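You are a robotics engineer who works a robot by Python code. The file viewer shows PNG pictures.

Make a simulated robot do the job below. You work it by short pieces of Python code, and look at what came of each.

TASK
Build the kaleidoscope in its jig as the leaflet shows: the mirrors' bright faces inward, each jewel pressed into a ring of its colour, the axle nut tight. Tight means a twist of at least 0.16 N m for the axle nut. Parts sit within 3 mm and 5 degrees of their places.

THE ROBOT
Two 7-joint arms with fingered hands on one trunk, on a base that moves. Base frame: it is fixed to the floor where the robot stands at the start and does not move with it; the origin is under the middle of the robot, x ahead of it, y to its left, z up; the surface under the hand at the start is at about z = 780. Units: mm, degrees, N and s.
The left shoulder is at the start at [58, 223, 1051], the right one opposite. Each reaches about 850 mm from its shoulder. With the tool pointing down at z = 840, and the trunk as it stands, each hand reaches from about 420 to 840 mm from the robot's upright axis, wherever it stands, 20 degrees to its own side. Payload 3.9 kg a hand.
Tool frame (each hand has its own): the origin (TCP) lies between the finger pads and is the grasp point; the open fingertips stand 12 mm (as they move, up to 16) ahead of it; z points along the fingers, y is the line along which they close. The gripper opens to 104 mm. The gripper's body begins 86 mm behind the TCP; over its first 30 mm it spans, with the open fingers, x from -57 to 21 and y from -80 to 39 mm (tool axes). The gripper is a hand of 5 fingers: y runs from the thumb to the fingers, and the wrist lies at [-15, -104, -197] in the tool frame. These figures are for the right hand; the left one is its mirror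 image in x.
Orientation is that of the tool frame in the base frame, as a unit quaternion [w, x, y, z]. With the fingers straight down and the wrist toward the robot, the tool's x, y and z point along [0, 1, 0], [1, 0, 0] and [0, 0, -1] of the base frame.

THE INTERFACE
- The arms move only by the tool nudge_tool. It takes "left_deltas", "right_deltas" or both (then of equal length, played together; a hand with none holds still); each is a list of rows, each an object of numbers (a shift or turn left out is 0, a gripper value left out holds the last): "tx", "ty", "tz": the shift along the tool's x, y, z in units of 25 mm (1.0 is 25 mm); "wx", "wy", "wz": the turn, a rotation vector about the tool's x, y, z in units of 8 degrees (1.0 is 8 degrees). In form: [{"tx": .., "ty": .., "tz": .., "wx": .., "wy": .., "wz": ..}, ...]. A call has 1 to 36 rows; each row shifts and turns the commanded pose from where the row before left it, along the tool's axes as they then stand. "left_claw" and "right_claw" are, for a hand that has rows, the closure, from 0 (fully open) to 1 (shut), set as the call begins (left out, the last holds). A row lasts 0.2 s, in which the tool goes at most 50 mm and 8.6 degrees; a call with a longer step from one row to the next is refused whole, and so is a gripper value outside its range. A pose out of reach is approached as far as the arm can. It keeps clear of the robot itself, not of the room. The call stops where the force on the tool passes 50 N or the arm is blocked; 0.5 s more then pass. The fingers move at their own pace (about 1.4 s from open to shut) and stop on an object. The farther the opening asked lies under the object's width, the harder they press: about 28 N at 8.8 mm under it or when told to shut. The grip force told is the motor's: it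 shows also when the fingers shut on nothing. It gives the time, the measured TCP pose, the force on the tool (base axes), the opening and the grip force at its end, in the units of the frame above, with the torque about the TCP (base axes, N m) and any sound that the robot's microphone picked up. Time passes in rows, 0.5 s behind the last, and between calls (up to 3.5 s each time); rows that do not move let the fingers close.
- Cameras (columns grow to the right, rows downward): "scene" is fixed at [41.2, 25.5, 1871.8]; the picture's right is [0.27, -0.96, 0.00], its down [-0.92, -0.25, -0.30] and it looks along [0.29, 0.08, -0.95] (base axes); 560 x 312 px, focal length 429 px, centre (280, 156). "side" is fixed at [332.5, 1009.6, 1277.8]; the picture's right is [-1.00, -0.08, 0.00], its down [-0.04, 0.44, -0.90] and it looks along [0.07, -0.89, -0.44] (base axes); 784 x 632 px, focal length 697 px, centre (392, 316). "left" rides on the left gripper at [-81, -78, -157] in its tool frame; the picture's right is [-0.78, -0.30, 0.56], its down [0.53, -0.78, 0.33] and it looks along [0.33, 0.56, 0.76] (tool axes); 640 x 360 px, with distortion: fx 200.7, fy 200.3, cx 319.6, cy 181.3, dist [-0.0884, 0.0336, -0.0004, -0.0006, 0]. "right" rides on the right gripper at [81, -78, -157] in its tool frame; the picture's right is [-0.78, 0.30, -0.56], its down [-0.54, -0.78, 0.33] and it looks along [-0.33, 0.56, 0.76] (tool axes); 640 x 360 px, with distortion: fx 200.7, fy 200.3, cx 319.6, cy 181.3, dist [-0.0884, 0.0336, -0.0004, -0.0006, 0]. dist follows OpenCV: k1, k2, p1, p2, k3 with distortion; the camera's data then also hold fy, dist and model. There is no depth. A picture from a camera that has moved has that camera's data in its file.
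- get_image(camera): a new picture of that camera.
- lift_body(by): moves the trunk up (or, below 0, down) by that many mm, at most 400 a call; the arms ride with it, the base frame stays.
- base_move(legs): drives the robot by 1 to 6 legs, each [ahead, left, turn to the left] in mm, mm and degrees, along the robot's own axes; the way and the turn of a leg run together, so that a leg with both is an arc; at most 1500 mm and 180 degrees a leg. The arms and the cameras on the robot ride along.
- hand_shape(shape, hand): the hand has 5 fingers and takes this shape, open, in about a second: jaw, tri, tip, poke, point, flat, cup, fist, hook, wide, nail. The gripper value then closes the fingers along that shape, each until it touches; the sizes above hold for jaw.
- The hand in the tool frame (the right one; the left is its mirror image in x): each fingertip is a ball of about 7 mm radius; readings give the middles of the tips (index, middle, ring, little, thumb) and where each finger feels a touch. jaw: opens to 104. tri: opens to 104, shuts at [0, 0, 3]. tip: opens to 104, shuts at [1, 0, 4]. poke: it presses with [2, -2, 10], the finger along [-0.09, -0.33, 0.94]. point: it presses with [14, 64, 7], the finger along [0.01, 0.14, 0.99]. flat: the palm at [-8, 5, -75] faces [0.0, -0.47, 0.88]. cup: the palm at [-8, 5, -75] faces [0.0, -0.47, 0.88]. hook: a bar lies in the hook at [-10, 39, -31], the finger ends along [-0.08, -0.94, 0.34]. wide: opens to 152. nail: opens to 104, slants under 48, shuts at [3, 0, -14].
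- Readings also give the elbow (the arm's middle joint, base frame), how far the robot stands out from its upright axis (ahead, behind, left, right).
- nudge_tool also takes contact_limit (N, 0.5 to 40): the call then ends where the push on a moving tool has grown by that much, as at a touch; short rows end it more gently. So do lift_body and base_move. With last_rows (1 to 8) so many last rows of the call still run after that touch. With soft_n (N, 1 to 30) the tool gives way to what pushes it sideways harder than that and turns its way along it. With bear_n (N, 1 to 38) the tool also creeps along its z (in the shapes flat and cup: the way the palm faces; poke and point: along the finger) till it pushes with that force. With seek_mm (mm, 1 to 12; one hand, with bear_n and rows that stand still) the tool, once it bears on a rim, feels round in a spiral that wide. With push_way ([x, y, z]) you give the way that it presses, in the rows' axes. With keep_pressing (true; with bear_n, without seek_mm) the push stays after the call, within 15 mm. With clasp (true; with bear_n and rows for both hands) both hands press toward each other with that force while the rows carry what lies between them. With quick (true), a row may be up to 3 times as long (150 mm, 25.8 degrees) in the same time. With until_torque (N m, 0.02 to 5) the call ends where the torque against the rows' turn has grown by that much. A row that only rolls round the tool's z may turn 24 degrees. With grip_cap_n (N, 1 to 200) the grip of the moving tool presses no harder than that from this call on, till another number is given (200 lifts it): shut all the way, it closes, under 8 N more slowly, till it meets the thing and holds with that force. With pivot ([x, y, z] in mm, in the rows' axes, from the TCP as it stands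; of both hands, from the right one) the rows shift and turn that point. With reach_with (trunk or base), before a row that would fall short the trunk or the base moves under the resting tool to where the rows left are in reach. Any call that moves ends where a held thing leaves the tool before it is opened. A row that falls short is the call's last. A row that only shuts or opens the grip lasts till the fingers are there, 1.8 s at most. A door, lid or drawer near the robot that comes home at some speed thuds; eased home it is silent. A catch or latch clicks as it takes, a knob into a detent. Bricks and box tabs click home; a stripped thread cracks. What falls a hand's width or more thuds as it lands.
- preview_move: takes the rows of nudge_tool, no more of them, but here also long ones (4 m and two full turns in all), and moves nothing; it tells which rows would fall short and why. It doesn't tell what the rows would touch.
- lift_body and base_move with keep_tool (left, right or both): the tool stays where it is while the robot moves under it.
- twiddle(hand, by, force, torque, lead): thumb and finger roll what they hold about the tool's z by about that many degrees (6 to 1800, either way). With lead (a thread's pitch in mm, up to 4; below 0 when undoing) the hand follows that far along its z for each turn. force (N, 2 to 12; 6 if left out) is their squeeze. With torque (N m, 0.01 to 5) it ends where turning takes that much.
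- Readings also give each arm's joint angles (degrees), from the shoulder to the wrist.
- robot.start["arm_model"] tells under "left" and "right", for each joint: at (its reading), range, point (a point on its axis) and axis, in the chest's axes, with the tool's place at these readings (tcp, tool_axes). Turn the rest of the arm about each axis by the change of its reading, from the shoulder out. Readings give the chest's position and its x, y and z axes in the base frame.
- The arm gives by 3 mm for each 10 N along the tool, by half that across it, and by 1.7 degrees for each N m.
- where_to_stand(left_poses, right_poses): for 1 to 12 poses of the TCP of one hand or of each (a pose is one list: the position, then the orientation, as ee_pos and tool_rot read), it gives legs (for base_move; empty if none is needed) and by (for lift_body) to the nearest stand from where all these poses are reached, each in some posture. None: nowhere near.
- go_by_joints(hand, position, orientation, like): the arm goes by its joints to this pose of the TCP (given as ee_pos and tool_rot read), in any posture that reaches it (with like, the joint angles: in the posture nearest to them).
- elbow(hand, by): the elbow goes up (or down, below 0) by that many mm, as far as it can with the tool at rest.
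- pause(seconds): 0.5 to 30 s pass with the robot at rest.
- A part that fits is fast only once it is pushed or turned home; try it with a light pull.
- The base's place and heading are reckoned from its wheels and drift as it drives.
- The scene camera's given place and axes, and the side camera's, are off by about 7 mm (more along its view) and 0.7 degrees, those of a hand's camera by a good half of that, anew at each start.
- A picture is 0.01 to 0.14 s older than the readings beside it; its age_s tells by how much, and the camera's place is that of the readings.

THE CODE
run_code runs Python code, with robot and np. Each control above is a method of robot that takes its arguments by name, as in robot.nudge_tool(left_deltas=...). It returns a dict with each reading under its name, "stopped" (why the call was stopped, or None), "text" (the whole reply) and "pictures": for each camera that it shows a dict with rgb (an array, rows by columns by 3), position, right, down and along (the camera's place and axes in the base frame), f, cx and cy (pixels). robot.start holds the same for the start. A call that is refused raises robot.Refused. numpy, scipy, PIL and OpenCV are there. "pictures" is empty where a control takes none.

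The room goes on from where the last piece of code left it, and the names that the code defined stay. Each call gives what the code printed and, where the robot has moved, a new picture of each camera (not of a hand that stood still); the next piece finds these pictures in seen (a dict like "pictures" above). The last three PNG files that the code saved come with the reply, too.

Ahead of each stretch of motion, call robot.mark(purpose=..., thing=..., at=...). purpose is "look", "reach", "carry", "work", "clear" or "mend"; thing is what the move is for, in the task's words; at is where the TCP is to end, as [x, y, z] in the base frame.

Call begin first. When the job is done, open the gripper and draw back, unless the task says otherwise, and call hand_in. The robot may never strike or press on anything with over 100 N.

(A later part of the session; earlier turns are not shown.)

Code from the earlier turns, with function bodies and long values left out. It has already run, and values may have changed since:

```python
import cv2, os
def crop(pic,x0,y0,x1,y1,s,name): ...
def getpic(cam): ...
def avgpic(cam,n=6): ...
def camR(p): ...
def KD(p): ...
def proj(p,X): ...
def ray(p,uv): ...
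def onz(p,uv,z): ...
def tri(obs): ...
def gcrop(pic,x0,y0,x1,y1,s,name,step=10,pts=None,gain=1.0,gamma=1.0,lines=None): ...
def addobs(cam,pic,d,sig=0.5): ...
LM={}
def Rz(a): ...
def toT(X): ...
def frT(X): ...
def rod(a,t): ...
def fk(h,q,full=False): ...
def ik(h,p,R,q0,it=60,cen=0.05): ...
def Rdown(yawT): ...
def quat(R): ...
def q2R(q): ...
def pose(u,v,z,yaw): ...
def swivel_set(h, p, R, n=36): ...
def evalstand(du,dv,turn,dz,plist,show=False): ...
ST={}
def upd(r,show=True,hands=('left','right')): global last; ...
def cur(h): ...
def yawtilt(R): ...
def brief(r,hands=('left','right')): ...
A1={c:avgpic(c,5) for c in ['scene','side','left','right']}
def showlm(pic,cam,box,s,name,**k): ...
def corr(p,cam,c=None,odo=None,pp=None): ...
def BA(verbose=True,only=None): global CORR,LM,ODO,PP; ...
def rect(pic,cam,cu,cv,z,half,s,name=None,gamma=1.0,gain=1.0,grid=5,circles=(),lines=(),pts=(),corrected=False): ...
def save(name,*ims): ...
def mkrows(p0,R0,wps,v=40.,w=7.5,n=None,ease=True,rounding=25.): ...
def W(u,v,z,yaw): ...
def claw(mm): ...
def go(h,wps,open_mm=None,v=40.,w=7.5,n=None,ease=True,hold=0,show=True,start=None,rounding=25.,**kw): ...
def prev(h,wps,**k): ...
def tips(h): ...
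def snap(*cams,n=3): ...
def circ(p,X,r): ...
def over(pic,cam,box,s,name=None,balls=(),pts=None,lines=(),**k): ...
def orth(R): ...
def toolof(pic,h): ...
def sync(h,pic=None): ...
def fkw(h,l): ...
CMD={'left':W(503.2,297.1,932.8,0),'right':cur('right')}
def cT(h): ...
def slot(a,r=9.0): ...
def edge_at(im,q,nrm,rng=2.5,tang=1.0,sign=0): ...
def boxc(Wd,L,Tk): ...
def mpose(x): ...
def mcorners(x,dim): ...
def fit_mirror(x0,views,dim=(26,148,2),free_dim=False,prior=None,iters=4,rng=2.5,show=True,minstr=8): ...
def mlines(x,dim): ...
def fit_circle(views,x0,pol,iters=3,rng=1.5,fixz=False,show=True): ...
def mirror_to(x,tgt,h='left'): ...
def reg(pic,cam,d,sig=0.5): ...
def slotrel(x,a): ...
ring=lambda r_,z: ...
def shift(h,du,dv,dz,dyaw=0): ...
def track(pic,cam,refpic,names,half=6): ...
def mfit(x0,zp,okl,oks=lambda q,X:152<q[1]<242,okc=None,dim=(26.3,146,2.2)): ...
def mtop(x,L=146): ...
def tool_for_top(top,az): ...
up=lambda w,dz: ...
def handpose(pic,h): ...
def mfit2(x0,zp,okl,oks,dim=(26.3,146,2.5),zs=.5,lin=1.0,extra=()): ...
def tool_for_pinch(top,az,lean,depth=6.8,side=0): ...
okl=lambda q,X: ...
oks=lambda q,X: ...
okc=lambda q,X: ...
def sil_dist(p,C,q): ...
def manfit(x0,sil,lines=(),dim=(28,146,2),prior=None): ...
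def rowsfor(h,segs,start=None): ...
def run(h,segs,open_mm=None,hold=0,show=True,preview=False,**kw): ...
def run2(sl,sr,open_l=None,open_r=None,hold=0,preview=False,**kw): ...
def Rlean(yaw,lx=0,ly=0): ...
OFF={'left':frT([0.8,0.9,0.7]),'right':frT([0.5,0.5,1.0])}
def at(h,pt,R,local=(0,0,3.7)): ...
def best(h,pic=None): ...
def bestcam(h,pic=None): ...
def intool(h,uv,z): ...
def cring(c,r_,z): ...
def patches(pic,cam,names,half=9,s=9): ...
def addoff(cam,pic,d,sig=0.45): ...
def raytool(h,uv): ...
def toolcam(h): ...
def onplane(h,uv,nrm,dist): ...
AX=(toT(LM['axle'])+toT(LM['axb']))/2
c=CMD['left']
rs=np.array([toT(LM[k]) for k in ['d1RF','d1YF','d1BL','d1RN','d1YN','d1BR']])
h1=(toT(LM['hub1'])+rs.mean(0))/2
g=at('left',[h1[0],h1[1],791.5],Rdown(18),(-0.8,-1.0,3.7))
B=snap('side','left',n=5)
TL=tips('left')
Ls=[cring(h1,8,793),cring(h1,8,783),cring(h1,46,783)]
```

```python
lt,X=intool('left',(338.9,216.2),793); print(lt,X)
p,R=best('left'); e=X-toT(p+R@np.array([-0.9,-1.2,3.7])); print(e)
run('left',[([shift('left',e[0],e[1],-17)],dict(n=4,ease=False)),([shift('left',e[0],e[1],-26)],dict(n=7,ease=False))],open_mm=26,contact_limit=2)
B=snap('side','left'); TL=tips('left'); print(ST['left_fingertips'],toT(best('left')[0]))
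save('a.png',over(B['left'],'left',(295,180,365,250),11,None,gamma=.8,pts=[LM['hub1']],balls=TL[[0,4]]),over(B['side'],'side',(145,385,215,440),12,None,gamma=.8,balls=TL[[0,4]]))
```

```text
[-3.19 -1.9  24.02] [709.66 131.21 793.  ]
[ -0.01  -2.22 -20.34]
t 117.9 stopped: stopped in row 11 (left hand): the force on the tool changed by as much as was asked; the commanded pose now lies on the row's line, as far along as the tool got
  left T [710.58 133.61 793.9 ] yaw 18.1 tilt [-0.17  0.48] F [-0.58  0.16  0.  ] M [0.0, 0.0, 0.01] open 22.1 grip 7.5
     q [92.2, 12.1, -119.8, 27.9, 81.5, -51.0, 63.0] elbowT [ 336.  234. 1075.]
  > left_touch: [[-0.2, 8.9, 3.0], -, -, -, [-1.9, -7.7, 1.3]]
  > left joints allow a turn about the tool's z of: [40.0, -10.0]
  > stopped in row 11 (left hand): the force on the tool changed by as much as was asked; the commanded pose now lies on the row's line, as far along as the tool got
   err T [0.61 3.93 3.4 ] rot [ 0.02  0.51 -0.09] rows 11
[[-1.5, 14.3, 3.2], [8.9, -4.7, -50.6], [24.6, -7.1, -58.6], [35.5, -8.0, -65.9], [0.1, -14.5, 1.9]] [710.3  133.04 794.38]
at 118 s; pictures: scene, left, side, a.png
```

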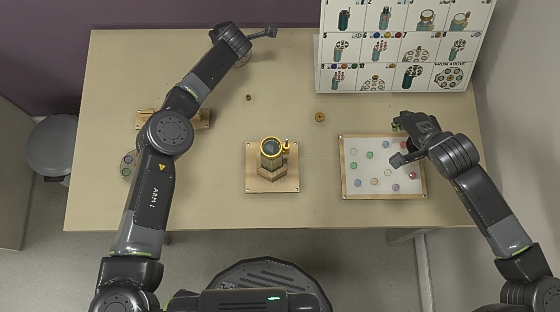

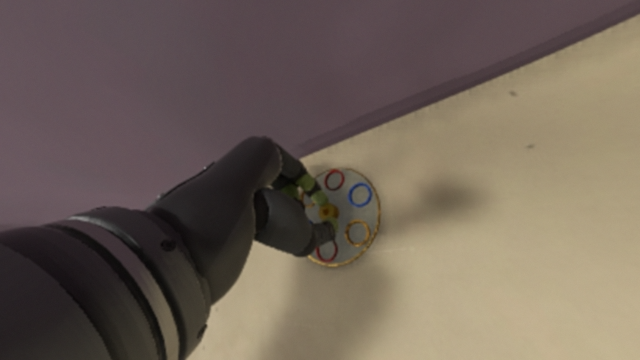

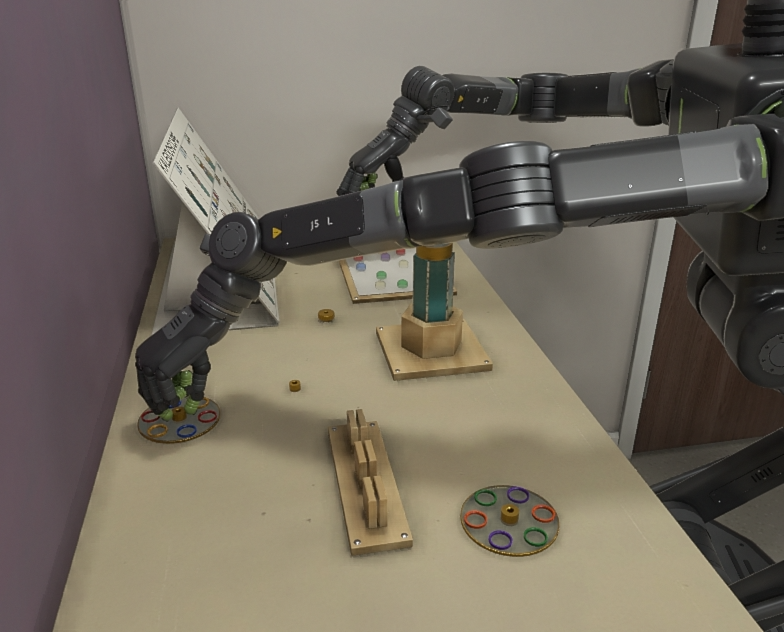

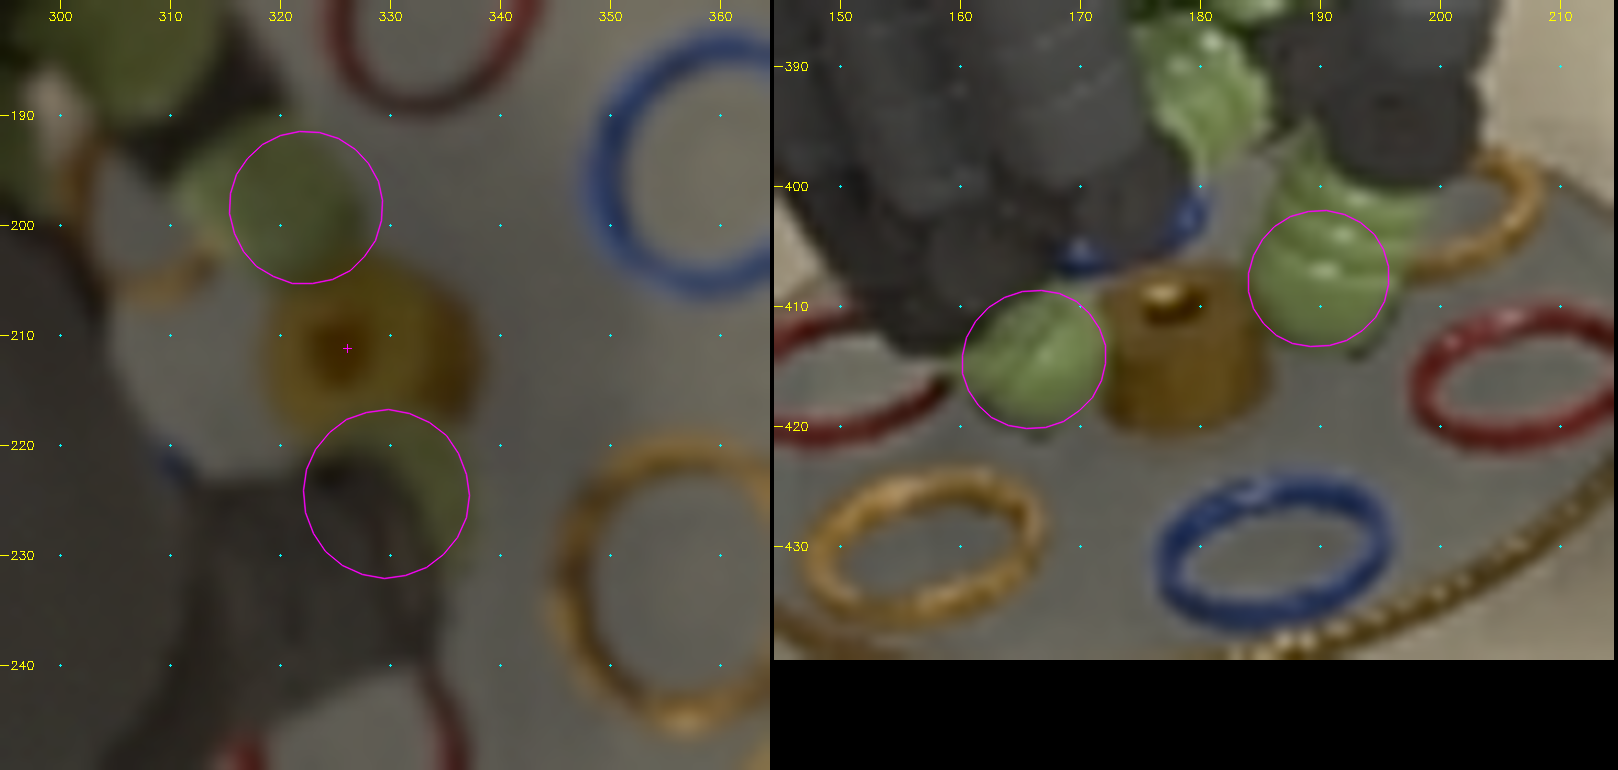

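```python
import inspect
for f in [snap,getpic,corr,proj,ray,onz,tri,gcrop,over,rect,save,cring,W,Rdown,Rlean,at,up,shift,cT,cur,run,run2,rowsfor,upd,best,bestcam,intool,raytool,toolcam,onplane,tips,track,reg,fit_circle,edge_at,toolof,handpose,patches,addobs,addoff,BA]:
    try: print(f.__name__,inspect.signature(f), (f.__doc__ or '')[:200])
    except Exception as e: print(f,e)
print(last['text'] if 'text' in last else last)
print(CMD,OFF)
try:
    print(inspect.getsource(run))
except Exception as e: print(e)
```

```text
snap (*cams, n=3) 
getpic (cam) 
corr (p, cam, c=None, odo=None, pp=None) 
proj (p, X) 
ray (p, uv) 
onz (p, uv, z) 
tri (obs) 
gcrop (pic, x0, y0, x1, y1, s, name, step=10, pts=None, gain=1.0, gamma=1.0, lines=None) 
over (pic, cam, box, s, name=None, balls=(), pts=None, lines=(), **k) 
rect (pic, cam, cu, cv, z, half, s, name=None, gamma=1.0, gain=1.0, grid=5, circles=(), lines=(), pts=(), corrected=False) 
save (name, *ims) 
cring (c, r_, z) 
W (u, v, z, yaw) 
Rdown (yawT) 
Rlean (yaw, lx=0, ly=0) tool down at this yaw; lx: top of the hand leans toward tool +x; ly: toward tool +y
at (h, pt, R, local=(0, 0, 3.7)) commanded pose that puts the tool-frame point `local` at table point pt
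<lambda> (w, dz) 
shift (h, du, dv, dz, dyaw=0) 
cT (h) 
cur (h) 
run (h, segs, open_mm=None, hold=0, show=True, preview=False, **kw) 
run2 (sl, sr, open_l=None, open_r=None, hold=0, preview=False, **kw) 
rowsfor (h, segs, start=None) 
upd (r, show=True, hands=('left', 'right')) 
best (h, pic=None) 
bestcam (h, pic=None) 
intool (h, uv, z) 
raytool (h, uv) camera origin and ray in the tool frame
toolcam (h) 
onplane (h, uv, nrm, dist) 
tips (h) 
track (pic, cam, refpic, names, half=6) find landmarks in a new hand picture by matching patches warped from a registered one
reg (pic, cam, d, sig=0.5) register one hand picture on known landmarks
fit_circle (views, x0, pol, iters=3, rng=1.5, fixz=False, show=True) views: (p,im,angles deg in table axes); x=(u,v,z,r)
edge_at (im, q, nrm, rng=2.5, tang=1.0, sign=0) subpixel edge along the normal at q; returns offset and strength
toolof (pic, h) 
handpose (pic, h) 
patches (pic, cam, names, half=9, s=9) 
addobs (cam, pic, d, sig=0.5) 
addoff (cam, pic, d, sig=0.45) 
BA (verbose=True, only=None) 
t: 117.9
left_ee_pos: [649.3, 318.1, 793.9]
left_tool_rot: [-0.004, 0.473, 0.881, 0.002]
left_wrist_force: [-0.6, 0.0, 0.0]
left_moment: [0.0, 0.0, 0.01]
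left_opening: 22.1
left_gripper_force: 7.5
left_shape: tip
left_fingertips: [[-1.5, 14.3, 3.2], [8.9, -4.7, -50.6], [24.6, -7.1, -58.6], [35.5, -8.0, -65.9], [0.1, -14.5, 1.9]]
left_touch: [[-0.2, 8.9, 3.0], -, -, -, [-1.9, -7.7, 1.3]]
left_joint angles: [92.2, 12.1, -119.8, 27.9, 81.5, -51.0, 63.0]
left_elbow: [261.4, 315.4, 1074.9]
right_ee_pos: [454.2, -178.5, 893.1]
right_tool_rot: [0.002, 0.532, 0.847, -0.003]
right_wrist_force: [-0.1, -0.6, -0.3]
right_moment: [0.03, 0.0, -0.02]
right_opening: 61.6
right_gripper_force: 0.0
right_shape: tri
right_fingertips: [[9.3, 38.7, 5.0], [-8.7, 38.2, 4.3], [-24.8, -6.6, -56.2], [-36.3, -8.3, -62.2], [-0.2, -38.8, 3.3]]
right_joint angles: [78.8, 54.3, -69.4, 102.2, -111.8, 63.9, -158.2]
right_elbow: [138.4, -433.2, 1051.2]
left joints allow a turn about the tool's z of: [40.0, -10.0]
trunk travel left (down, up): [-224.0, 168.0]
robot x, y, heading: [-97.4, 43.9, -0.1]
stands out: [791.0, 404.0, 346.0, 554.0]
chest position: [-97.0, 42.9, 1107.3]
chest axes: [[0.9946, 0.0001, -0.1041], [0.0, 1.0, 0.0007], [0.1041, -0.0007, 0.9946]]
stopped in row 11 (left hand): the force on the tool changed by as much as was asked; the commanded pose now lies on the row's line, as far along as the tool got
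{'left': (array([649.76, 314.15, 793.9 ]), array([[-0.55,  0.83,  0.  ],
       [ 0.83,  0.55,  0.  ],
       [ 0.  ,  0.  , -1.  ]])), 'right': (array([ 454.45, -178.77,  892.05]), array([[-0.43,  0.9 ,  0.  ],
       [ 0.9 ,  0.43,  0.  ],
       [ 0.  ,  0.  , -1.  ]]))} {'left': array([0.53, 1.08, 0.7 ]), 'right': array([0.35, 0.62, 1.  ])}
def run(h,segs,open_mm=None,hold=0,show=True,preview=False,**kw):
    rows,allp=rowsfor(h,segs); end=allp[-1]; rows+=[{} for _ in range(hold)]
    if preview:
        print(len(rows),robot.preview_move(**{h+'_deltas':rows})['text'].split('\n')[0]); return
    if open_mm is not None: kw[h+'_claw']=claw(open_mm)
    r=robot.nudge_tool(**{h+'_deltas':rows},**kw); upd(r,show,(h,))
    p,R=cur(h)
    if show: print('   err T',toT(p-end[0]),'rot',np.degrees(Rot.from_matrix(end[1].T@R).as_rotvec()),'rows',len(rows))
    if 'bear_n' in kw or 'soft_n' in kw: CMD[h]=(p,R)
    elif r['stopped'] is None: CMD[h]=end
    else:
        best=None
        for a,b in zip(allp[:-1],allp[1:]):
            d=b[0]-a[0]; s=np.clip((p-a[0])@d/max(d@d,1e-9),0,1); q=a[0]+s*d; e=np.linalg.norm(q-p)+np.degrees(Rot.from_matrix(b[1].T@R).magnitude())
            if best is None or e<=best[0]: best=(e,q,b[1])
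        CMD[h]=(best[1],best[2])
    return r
at 118 s; pictures: none, as the robot has not moved
```

```python
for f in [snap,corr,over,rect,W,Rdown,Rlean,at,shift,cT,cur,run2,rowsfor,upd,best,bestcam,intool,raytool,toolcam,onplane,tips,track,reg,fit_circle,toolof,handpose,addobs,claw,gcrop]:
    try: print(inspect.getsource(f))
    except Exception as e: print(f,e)
snap('left','side','scene')
from PIL import Image
save('a.png',Image.fromarray(B['left']['rgb'].astype(np.uint8)).resize((1280,720)))
save('b.png',Image.fromarray(B['side']['rgb'].astype(np.uint8)))
```

```text
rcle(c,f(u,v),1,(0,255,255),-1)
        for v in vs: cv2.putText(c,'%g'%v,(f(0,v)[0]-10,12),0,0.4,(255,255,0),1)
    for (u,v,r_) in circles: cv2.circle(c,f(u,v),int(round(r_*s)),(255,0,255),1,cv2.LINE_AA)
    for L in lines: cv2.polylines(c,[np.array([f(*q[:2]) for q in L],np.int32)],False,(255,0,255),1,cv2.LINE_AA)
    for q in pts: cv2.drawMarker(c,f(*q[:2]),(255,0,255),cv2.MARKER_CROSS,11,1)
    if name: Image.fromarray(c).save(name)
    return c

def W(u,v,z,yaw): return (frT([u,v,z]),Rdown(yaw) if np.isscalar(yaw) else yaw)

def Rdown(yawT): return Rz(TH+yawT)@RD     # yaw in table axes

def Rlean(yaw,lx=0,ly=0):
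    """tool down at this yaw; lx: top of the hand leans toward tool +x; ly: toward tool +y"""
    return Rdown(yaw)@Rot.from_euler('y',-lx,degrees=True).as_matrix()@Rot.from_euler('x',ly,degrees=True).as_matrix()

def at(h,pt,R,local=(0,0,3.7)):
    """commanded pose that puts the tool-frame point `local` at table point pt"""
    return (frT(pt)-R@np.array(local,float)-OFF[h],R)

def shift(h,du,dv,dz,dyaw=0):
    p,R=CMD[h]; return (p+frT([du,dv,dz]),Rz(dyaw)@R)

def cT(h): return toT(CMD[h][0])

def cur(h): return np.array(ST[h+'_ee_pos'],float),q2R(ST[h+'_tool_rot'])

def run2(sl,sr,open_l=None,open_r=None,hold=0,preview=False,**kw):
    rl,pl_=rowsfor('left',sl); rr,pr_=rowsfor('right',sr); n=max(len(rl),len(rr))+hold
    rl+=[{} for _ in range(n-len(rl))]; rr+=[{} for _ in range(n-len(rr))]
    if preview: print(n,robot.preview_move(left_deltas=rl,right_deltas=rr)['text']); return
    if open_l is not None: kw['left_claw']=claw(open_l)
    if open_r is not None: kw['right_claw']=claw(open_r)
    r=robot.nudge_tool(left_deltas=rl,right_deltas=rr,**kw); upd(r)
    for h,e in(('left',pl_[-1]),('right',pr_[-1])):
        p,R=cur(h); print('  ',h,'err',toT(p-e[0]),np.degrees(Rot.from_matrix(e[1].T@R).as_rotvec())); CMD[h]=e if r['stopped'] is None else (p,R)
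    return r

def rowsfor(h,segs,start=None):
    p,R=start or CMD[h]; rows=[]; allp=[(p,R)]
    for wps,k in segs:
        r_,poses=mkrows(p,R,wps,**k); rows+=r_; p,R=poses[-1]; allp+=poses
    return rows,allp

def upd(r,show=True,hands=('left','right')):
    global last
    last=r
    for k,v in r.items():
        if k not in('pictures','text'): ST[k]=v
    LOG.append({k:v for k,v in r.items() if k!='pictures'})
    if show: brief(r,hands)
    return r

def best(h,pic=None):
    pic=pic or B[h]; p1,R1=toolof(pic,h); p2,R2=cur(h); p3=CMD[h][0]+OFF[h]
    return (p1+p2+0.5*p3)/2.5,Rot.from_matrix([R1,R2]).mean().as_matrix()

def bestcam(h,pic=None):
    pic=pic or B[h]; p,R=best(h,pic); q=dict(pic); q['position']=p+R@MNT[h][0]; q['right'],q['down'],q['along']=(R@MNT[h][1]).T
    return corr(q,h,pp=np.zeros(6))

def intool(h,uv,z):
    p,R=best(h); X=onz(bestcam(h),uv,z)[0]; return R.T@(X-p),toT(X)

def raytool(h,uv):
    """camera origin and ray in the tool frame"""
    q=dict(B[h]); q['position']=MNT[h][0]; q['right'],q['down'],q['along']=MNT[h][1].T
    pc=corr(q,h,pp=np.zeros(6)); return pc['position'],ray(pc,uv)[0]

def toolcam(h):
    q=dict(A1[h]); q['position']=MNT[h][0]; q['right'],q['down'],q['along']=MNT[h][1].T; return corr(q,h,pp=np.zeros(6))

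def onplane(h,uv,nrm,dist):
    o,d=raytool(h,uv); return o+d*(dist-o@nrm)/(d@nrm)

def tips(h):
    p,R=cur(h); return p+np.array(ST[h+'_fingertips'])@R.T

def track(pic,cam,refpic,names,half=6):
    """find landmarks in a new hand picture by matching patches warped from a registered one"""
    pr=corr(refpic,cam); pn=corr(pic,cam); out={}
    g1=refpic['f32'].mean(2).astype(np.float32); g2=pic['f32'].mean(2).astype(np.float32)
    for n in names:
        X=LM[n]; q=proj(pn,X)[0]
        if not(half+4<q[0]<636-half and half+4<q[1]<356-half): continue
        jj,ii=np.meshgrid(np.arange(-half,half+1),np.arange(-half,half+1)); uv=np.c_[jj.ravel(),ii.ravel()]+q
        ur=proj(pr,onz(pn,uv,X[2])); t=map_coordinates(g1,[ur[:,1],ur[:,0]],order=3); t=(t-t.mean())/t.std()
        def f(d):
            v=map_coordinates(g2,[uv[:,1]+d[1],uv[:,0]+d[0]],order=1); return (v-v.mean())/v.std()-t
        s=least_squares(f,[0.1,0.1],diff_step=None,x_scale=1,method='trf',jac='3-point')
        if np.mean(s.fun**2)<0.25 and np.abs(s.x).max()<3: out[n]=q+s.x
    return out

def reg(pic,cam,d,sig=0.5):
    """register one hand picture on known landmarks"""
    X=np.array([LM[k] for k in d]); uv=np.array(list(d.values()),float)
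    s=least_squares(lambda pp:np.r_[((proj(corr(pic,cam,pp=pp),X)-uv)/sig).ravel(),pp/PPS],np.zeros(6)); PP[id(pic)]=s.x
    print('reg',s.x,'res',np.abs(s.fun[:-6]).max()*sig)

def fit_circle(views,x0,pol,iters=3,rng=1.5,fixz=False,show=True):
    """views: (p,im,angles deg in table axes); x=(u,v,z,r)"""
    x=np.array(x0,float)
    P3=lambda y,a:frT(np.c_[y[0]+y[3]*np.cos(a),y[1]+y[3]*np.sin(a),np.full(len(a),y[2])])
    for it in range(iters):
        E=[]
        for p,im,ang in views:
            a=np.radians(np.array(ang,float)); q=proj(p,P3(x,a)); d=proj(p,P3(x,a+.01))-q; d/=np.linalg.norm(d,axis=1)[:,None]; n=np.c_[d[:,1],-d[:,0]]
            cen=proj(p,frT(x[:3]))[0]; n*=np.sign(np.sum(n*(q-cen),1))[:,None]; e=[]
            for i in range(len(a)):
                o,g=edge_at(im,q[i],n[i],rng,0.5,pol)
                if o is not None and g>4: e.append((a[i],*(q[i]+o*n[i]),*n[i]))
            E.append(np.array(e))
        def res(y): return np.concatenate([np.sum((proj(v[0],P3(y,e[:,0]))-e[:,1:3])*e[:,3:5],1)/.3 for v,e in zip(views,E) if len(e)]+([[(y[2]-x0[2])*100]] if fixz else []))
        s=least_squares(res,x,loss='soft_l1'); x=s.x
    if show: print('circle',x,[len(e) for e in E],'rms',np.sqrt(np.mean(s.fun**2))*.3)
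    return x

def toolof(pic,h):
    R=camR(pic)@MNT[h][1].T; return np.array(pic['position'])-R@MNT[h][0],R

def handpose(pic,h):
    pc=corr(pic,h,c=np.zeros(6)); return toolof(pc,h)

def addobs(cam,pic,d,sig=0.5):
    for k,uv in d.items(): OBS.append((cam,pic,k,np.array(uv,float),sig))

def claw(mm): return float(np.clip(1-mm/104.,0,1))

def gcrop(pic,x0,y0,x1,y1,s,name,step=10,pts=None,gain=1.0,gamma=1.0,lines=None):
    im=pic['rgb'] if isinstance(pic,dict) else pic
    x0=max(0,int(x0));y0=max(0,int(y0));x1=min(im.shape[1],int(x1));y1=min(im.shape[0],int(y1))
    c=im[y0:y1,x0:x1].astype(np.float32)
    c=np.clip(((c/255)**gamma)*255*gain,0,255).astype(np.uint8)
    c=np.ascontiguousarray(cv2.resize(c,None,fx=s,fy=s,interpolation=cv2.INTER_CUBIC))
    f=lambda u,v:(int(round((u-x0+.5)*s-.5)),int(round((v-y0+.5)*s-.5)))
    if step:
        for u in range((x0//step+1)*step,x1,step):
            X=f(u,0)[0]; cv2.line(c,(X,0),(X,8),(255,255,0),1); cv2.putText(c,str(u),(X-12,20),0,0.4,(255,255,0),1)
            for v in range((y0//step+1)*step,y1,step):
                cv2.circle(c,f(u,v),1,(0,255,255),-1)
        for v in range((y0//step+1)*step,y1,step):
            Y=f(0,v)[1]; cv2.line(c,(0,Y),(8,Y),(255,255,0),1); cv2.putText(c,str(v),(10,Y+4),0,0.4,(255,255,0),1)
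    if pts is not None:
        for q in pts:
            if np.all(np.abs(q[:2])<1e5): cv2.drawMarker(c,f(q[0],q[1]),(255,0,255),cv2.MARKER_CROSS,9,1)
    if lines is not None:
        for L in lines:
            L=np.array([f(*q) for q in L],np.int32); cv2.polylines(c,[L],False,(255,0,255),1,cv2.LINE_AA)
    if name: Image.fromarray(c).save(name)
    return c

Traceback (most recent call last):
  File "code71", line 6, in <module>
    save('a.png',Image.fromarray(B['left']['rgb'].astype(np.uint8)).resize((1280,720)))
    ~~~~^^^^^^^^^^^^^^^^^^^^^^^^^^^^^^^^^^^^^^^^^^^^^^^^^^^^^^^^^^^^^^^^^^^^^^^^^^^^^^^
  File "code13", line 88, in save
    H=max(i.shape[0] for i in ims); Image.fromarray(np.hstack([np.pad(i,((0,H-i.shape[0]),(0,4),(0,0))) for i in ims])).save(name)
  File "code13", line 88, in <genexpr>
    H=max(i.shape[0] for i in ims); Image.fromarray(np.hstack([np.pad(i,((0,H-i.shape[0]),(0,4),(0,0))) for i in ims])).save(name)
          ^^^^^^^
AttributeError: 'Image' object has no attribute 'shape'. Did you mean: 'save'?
at 118 s; pictures: none, as the robot has not moved
```

```python
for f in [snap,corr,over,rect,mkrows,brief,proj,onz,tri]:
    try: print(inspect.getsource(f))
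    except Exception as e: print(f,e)
save('a.png',cv2.resize(B['left']['rgb'].astype(np.uint8),None,fx=2,fy=2,interpolation=cv2.INTER_CUBIC))
save('b.png',B['side']['rgb'].astype(np.uint8))
save('c.png',cv2.resize(B['scene']['rgb'].astype(np.uint8),None,fx=2,fy=2,interpolation=cv2.INTER_CUBIC))
```

```text
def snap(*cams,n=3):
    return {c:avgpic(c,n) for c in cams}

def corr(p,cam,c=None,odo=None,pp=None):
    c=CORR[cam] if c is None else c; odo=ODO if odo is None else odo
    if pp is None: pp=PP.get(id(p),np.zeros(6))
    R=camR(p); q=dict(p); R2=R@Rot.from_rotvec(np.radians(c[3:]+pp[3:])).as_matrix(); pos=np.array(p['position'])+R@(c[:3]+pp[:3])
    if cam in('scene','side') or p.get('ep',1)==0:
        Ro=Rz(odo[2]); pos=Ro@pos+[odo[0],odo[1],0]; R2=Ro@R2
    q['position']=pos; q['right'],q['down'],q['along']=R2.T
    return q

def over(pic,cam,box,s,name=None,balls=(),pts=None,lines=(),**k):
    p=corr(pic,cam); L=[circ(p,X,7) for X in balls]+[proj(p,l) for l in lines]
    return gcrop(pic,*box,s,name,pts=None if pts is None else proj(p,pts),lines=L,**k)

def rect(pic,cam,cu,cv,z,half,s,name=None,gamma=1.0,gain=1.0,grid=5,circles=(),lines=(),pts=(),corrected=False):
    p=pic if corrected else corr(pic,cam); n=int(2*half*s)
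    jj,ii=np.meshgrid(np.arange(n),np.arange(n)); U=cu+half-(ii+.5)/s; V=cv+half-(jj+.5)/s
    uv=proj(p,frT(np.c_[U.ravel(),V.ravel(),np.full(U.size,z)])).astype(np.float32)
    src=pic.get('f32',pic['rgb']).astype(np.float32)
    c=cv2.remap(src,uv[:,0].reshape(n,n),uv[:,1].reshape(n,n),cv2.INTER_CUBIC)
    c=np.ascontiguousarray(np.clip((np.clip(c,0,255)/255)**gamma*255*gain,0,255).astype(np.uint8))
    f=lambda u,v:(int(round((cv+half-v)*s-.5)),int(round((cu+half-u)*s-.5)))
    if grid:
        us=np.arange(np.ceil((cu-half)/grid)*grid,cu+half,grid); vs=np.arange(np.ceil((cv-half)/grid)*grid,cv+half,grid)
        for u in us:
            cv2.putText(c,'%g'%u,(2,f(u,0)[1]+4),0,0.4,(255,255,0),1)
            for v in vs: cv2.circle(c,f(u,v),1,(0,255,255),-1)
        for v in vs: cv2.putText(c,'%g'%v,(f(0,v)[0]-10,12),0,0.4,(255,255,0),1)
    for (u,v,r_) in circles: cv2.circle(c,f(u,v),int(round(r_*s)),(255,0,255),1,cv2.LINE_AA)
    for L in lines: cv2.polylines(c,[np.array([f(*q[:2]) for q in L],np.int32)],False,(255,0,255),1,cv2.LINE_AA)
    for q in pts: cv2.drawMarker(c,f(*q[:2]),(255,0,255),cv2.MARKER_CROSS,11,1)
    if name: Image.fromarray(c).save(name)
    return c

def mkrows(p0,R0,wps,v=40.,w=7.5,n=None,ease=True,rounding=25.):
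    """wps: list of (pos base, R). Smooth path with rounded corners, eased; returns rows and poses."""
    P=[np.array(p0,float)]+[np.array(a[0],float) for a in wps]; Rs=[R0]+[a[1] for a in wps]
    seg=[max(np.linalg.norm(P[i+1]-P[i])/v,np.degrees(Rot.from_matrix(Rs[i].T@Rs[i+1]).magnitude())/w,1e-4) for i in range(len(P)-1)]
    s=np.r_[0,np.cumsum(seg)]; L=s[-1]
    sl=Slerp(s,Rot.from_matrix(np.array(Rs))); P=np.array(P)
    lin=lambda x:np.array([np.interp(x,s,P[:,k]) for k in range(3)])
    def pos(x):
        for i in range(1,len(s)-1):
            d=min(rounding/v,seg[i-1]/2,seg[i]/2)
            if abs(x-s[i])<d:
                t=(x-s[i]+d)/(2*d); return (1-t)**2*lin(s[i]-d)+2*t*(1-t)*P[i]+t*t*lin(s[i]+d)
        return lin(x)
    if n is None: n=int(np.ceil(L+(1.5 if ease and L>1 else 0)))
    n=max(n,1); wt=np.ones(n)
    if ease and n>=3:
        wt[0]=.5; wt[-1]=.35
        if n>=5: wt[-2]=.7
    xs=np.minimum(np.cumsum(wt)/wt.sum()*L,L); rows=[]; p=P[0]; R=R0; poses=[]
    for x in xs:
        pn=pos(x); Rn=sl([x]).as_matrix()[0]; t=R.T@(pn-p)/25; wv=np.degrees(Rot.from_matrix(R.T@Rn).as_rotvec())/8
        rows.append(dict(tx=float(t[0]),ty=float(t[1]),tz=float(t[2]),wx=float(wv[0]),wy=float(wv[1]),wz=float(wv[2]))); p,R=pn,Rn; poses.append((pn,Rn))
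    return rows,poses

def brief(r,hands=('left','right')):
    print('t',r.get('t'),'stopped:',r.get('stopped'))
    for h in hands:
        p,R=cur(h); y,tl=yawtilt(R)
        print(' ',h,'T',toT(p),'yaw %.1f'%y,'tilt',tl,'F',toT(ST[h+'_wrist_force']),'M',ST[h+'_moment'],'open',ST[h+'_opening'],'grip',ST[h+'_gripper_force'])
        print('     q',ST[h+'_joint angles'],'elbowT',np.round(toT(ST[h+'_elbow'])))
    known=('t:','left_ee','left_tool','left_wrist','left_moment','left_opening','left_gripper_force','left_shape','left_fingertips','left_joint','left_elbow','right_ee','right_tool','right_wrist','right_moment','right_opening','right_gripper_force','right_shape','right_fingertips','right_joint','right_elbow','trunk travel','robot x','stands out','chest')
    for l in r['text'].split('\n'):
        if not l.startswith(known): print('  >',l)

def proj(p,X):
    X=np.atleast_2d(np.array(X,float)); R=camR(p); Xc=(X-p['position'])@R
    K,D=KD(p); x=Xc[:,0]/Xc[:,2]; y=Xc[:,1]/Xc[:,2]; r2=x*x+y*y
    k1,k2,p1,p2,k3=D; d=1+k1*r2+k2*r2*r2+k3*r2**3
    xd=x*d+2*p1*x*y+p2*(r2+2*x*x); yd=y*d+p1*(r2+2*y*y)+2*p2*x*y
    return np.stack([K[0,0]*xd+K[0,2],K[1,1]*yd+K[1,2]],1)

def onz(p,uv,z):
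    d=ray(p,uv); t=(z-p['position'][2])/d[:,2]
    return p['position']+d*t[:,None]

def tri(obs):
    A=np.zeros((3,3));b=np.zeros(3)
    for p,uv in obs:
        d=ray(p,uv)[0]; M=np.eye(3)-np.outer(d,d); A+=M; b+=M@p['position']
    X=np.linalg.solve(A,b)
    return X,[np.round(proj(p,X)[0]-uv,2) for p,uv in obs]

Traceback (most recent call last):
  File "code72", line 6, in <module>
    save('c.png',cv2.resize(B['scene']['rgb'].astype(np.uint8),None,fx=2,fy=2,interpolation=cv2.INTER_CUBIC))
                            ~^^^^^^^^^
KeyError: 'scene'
at 118 s; pictures: a.png, b.png
```

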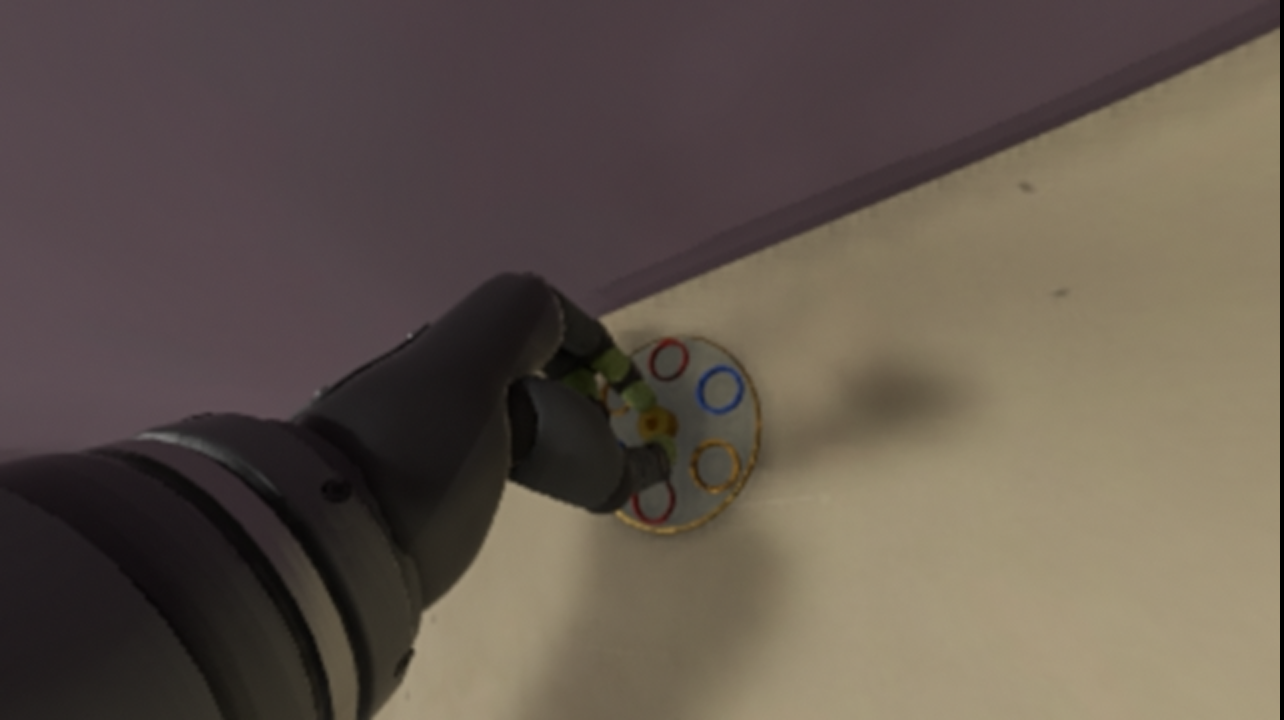

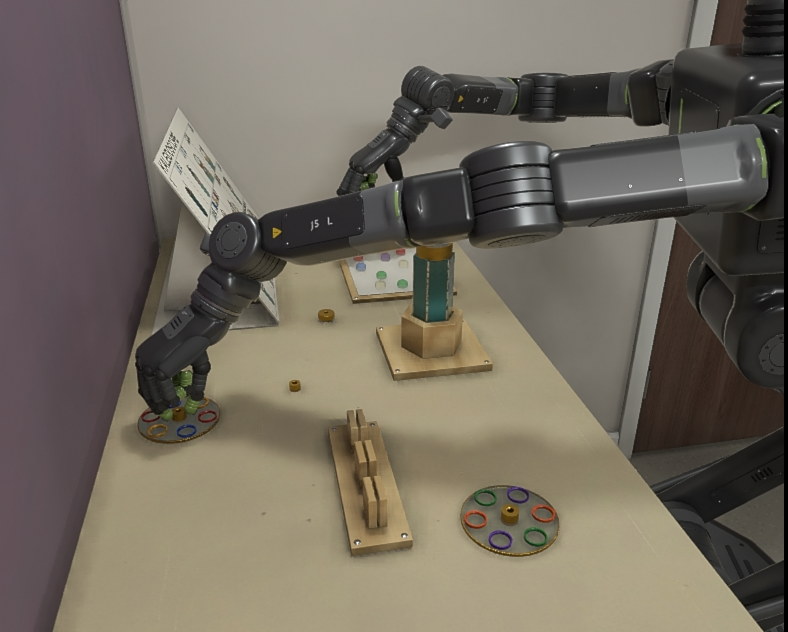

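```python
B=snap('left','side','scene',n=4)
tp=tips('left')
a=over(B['left'],'left',(295,180,365,245),10,balls=[tp[0],tp[4]],gamma=0.7)
b=over(B['side'],'side',(150,380,225,445),10,balls=[tp[0],tp[4]],gamma=0.7)
save('a.png',a,b)
print(toT(tp[0]),toT(tp[4]))
print(intool('left',(325.5,211.3),793))
```

```text
[724.63 136.65 790.68] [696.76 129.22 792.  ]
(array([-1.51, -0.65,  1.36]), array([710.14, 131.41, 793.  ]))
at 118 s; pictures: a.png
```

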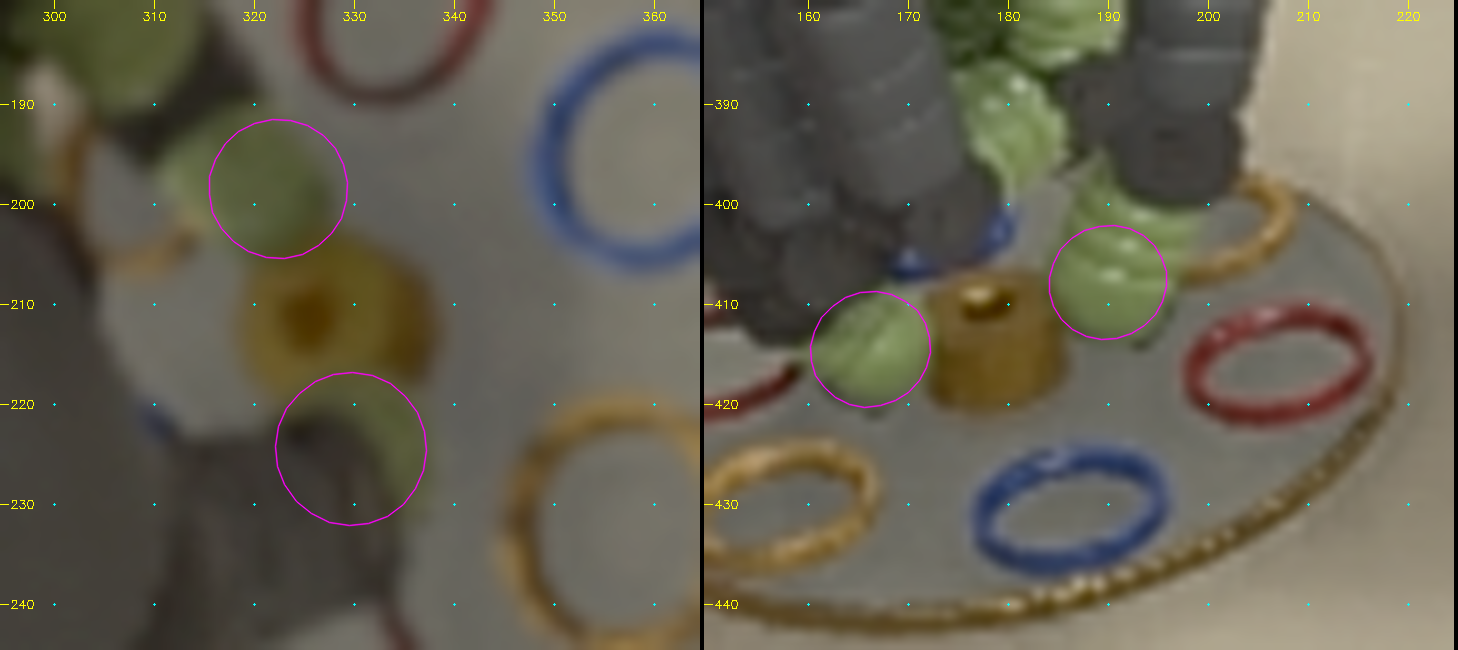

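```python
robot.mark(purpose='reach',thing='disc 1',at=list(CMD['left'][0]))
r=robot.nudge_tool(left_deltas=[{},{}],left_claw=1.0,grip_cap_n=13); upd(r,hands=('left',))
print(ST['left_fingertips'],ST['left_touch'])
robot.mark(purpose='carry',thing='disc 1',at=list(frT([363.6,-9.3,1015])))
run('left',[([shift('left',-2,0,26)],dict(v=9,n=4))])
print(ST['left_fingertips'],ST['left_touch'])
B=snap('left','side',n=4)
tp=tips('left')
a=over(B['left'],'left',(280,150,400,280),5,balls=[tp[0],tp[4]],gamma=0.7)
b=over(B['side'],'side',(120,340,250,460),5,balls=[tp[0],tp[4]],gamma=0.7)
save('a.png',a,b)
```

```text
t 118.8 stopped: None
  left T [710.71 133.68 793.8 ] yaw 18.1 tilt [-0.17  0.48] F [ 0.02 -0.32  0.8 ] M [0.03, -0.01, 0.01] open 20.2 grip 13.5
     q [92.2, 12.1, -119.8, 27.9, 81.5, -51.0, 63.0] elbowT [ 336.  234. 1075.]
  > left_mean force: [-0.44, -0.07, -0.11]
  > left_touch: [[-0.2, 8.4, 3.3], -, -, -, [-0.6, -7.2, 1.9]]
  > right_mean force: [-0.06, -0.09, 0.06]
  > left joints allow a turn about the tool's z of: [40.0, -10.0]
[[-1.5, 14.3, 3.2], [9.4, -2.5, -58.3], [25.5, -4.8, -65.7], [36.4, -6.1, -70.1], [-0.3, -12.6, 1.9]] [[-0.2, 8.4, 3.3], None, None, None, [-0.6, -7.2, 1.9]]
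t 119.9 stopped: None
  left T [708.76 132.66 821.3 ] yaw 18.1 tilt [-0.17  0.32] F [0.4  0.31 0.7 ] M [-0.03, 0.0, -0.02] open 20.2 grip 13.0
     q [95.8, 14.4, -119.4, 33.5, 80.3, -53.5, 65.0] elbowT [ 342.  250. 1092.]
  > left_touch: [[-0.2, 9.0, 1.6], -, -, -, [-0.8, -6.6, 2.5]]
  > left joints allow a turn about the tool's z of: [50.0, -10.0]
   err T [0.79 2.98 1.4 ] rot [ 0.06  0.36 -0.09] rows 4
[[-1.5, 14.3, 3.2], [8.9, -1.6, -58.7], [25.5, -4.8, -65.7], [36.5, -6.3, -70.3], [-0.3, -12.6, 1.9]] [[-0.2, 9.0, 1.6], None, None, None, [-0.8, -6.6, 2.5]]
at 120 s; pictures: scene, left, side, a.png
```

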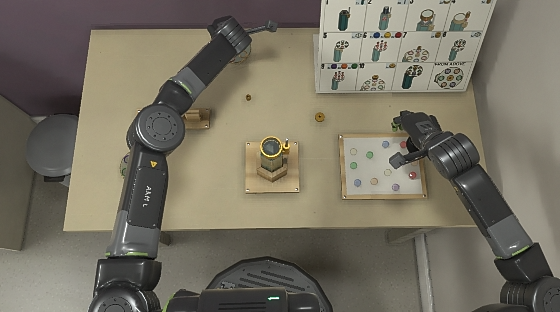

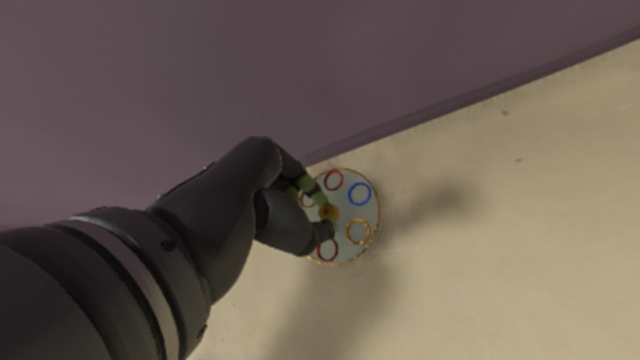

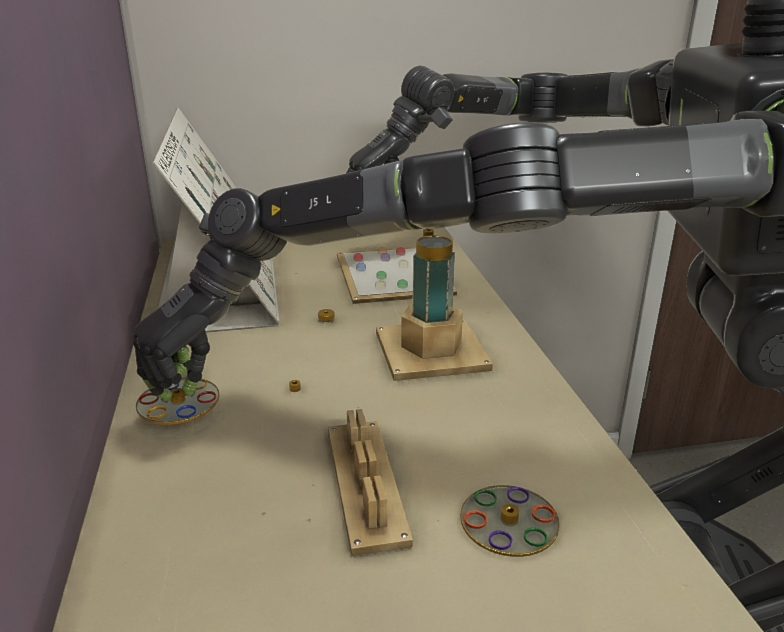

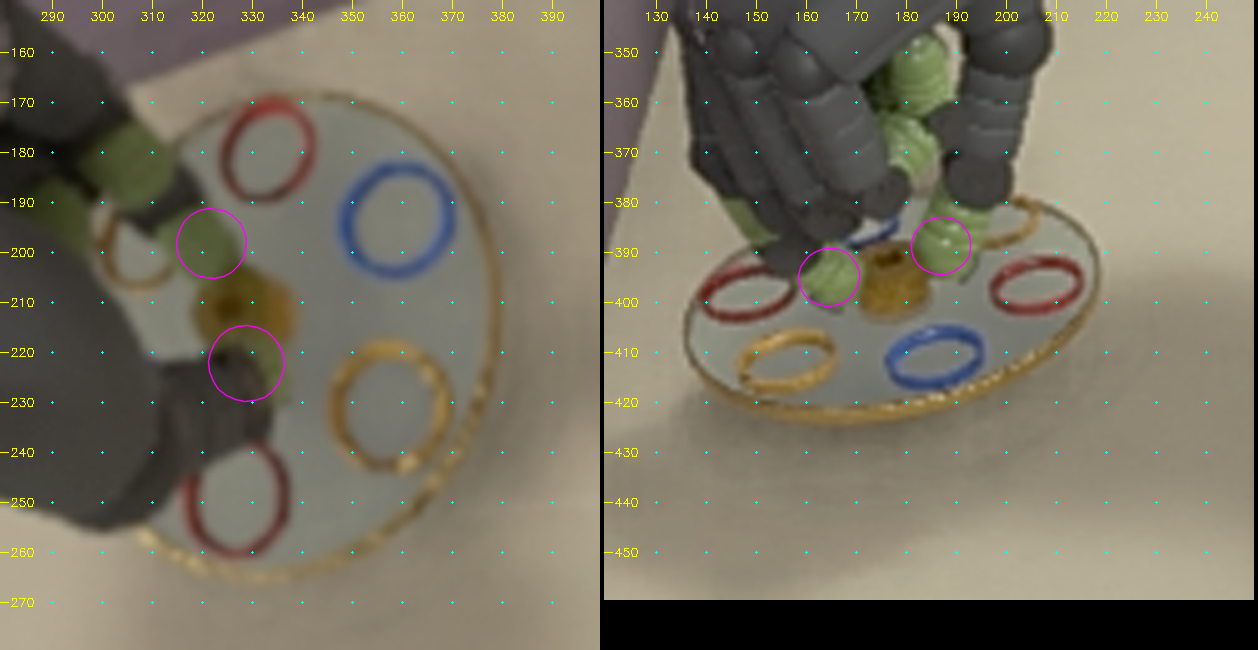

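```python
hubL=intool('left',(325.5,210.6),toT(cur('left')[0])[2]-1.5)[0]; print(hubL)
Rg=Rdown(-60)
goal=at('left',[363.6,-9.3,1017],Rg,local=hubL)
segs=[([W(690,125,900,10),W(520,55,1035,-32),up(goal,14),goal],dict(v=42,w=7,rounding=60))]
run('left',segs,preview=True)
rows,allp=rowsfor('left',segs)
for p,R in allp: print(np.round(toT(p)),round(yawtilt(R)[0]))
low=at('left',[363.6,-9.3,964],Rg,local=hubL)
print(robot.preview_move(left_deltas=rowsfor('left',segs+[([low],dict(v=40))])[0])['text'])
```

```text
[-1.71  0.05  1.48]
14 every row is in reach
[708. 130. 820.] 18
[703. 129. 840.] 16
[693. 126. 879.] 12
[675. 119. 910.] 7
[648. 108. 933.] 0
[620.  96. 955.] -7
[593.  85. 977.] -14
[565.  73. 999.] -21
[ 536.   62. 1019.] -28
[ 503.   48. 1030.] -35
[ 467.   33. 1034.] -41
[ 429.   18. 1033.] -48
[ 391.    2. 1032.] -55
[ 366.   -9. 1030.] -60
[ 364.   -9. 1018.] -60
every row is in reach
left fingertips at the last pose, as now bent (base frame): [[364.0, 79.0, 962.0], [359.0, 97.0, 1024.0], [368.0, 111.0, 1030.0], [376.0, 120.0, 1035.0], [345.0, 99.0, 963.0]]
at 120 s; pictures: scene, side
```

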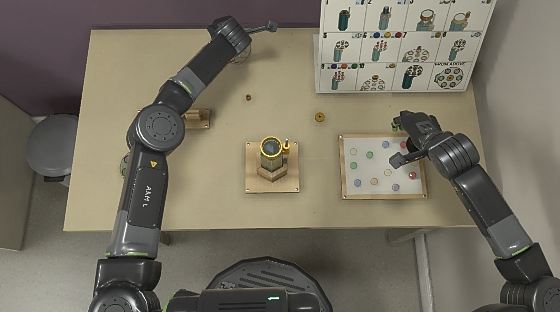

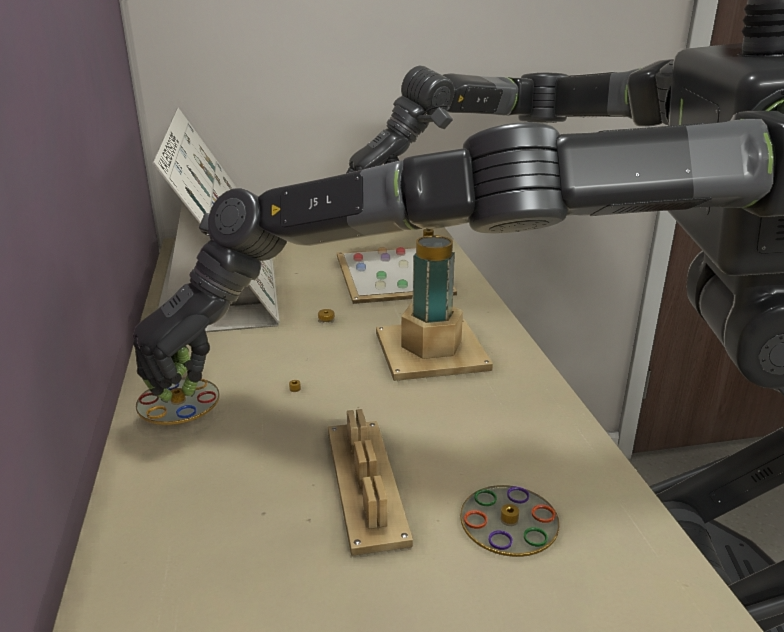

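```python
segs=[([W(690,125,900,10),W(520,55,1035,-32),up(goal,10),goal],dict(v=34,w=6,rounding=60))]
run('left',segs,hold=1)
print(ST['left_fingertips'],ST['left_touch'])
B=snap('left','side','scene',n=4)
tp=tips('left'); axl=frT([[363.6,-9.3,945],[363.6,-9.3,995.3]])
a=over(B['left'],'left',(280,150,400,280),6,lines=[axl],gamma=0.7)
q=proj(corr(B['side'],'side'),axl[1])[0]
b=over(B['side'],'side',(q[0]-60,q[1]-60,q[0]+60,q[1]+70),6,lines=[axl],gamma=0.7)
save('a.png',a,b)
```

```text
t 123.7 stopped: None
  left T [ 365.29   -7.18 1017.6 ] yaw -59.9 tilt [0.15 0.6 ] F [-1.08 -0.53 -0.5 ] M [0.01, 0.02, -0.02] open 20.2 grip 12.5
     q [125.6, 38.0, -104.2, 114.1, 92.5, -53.8, 35.1] elbowT [ 291.  391. 1234.]
  > left_touch: [[-0.3, 9.5, 2.5], -, -, -, [-1.7, -7.7, 2.4]]
  > left joints allow a turn about the tool's z of: [180.0, -170.0]
   err T [ 1.03  2.12 -0.18] rot [ 0.44  0.43 -0.09] rows 18
[[-1.5, 14.3, 3.2], [8.9, -1.6, -58.7], [25.5, -4.8, -65.7], [36.5, -6.3, -70.3], [-0.3, -12.6, 1.9]] [[-0.3, 9.5, 2.5], None, None, None, [-1.7, -7.7, 2.4]]
at 124 s; pictures: scene, left, side, a.png
```

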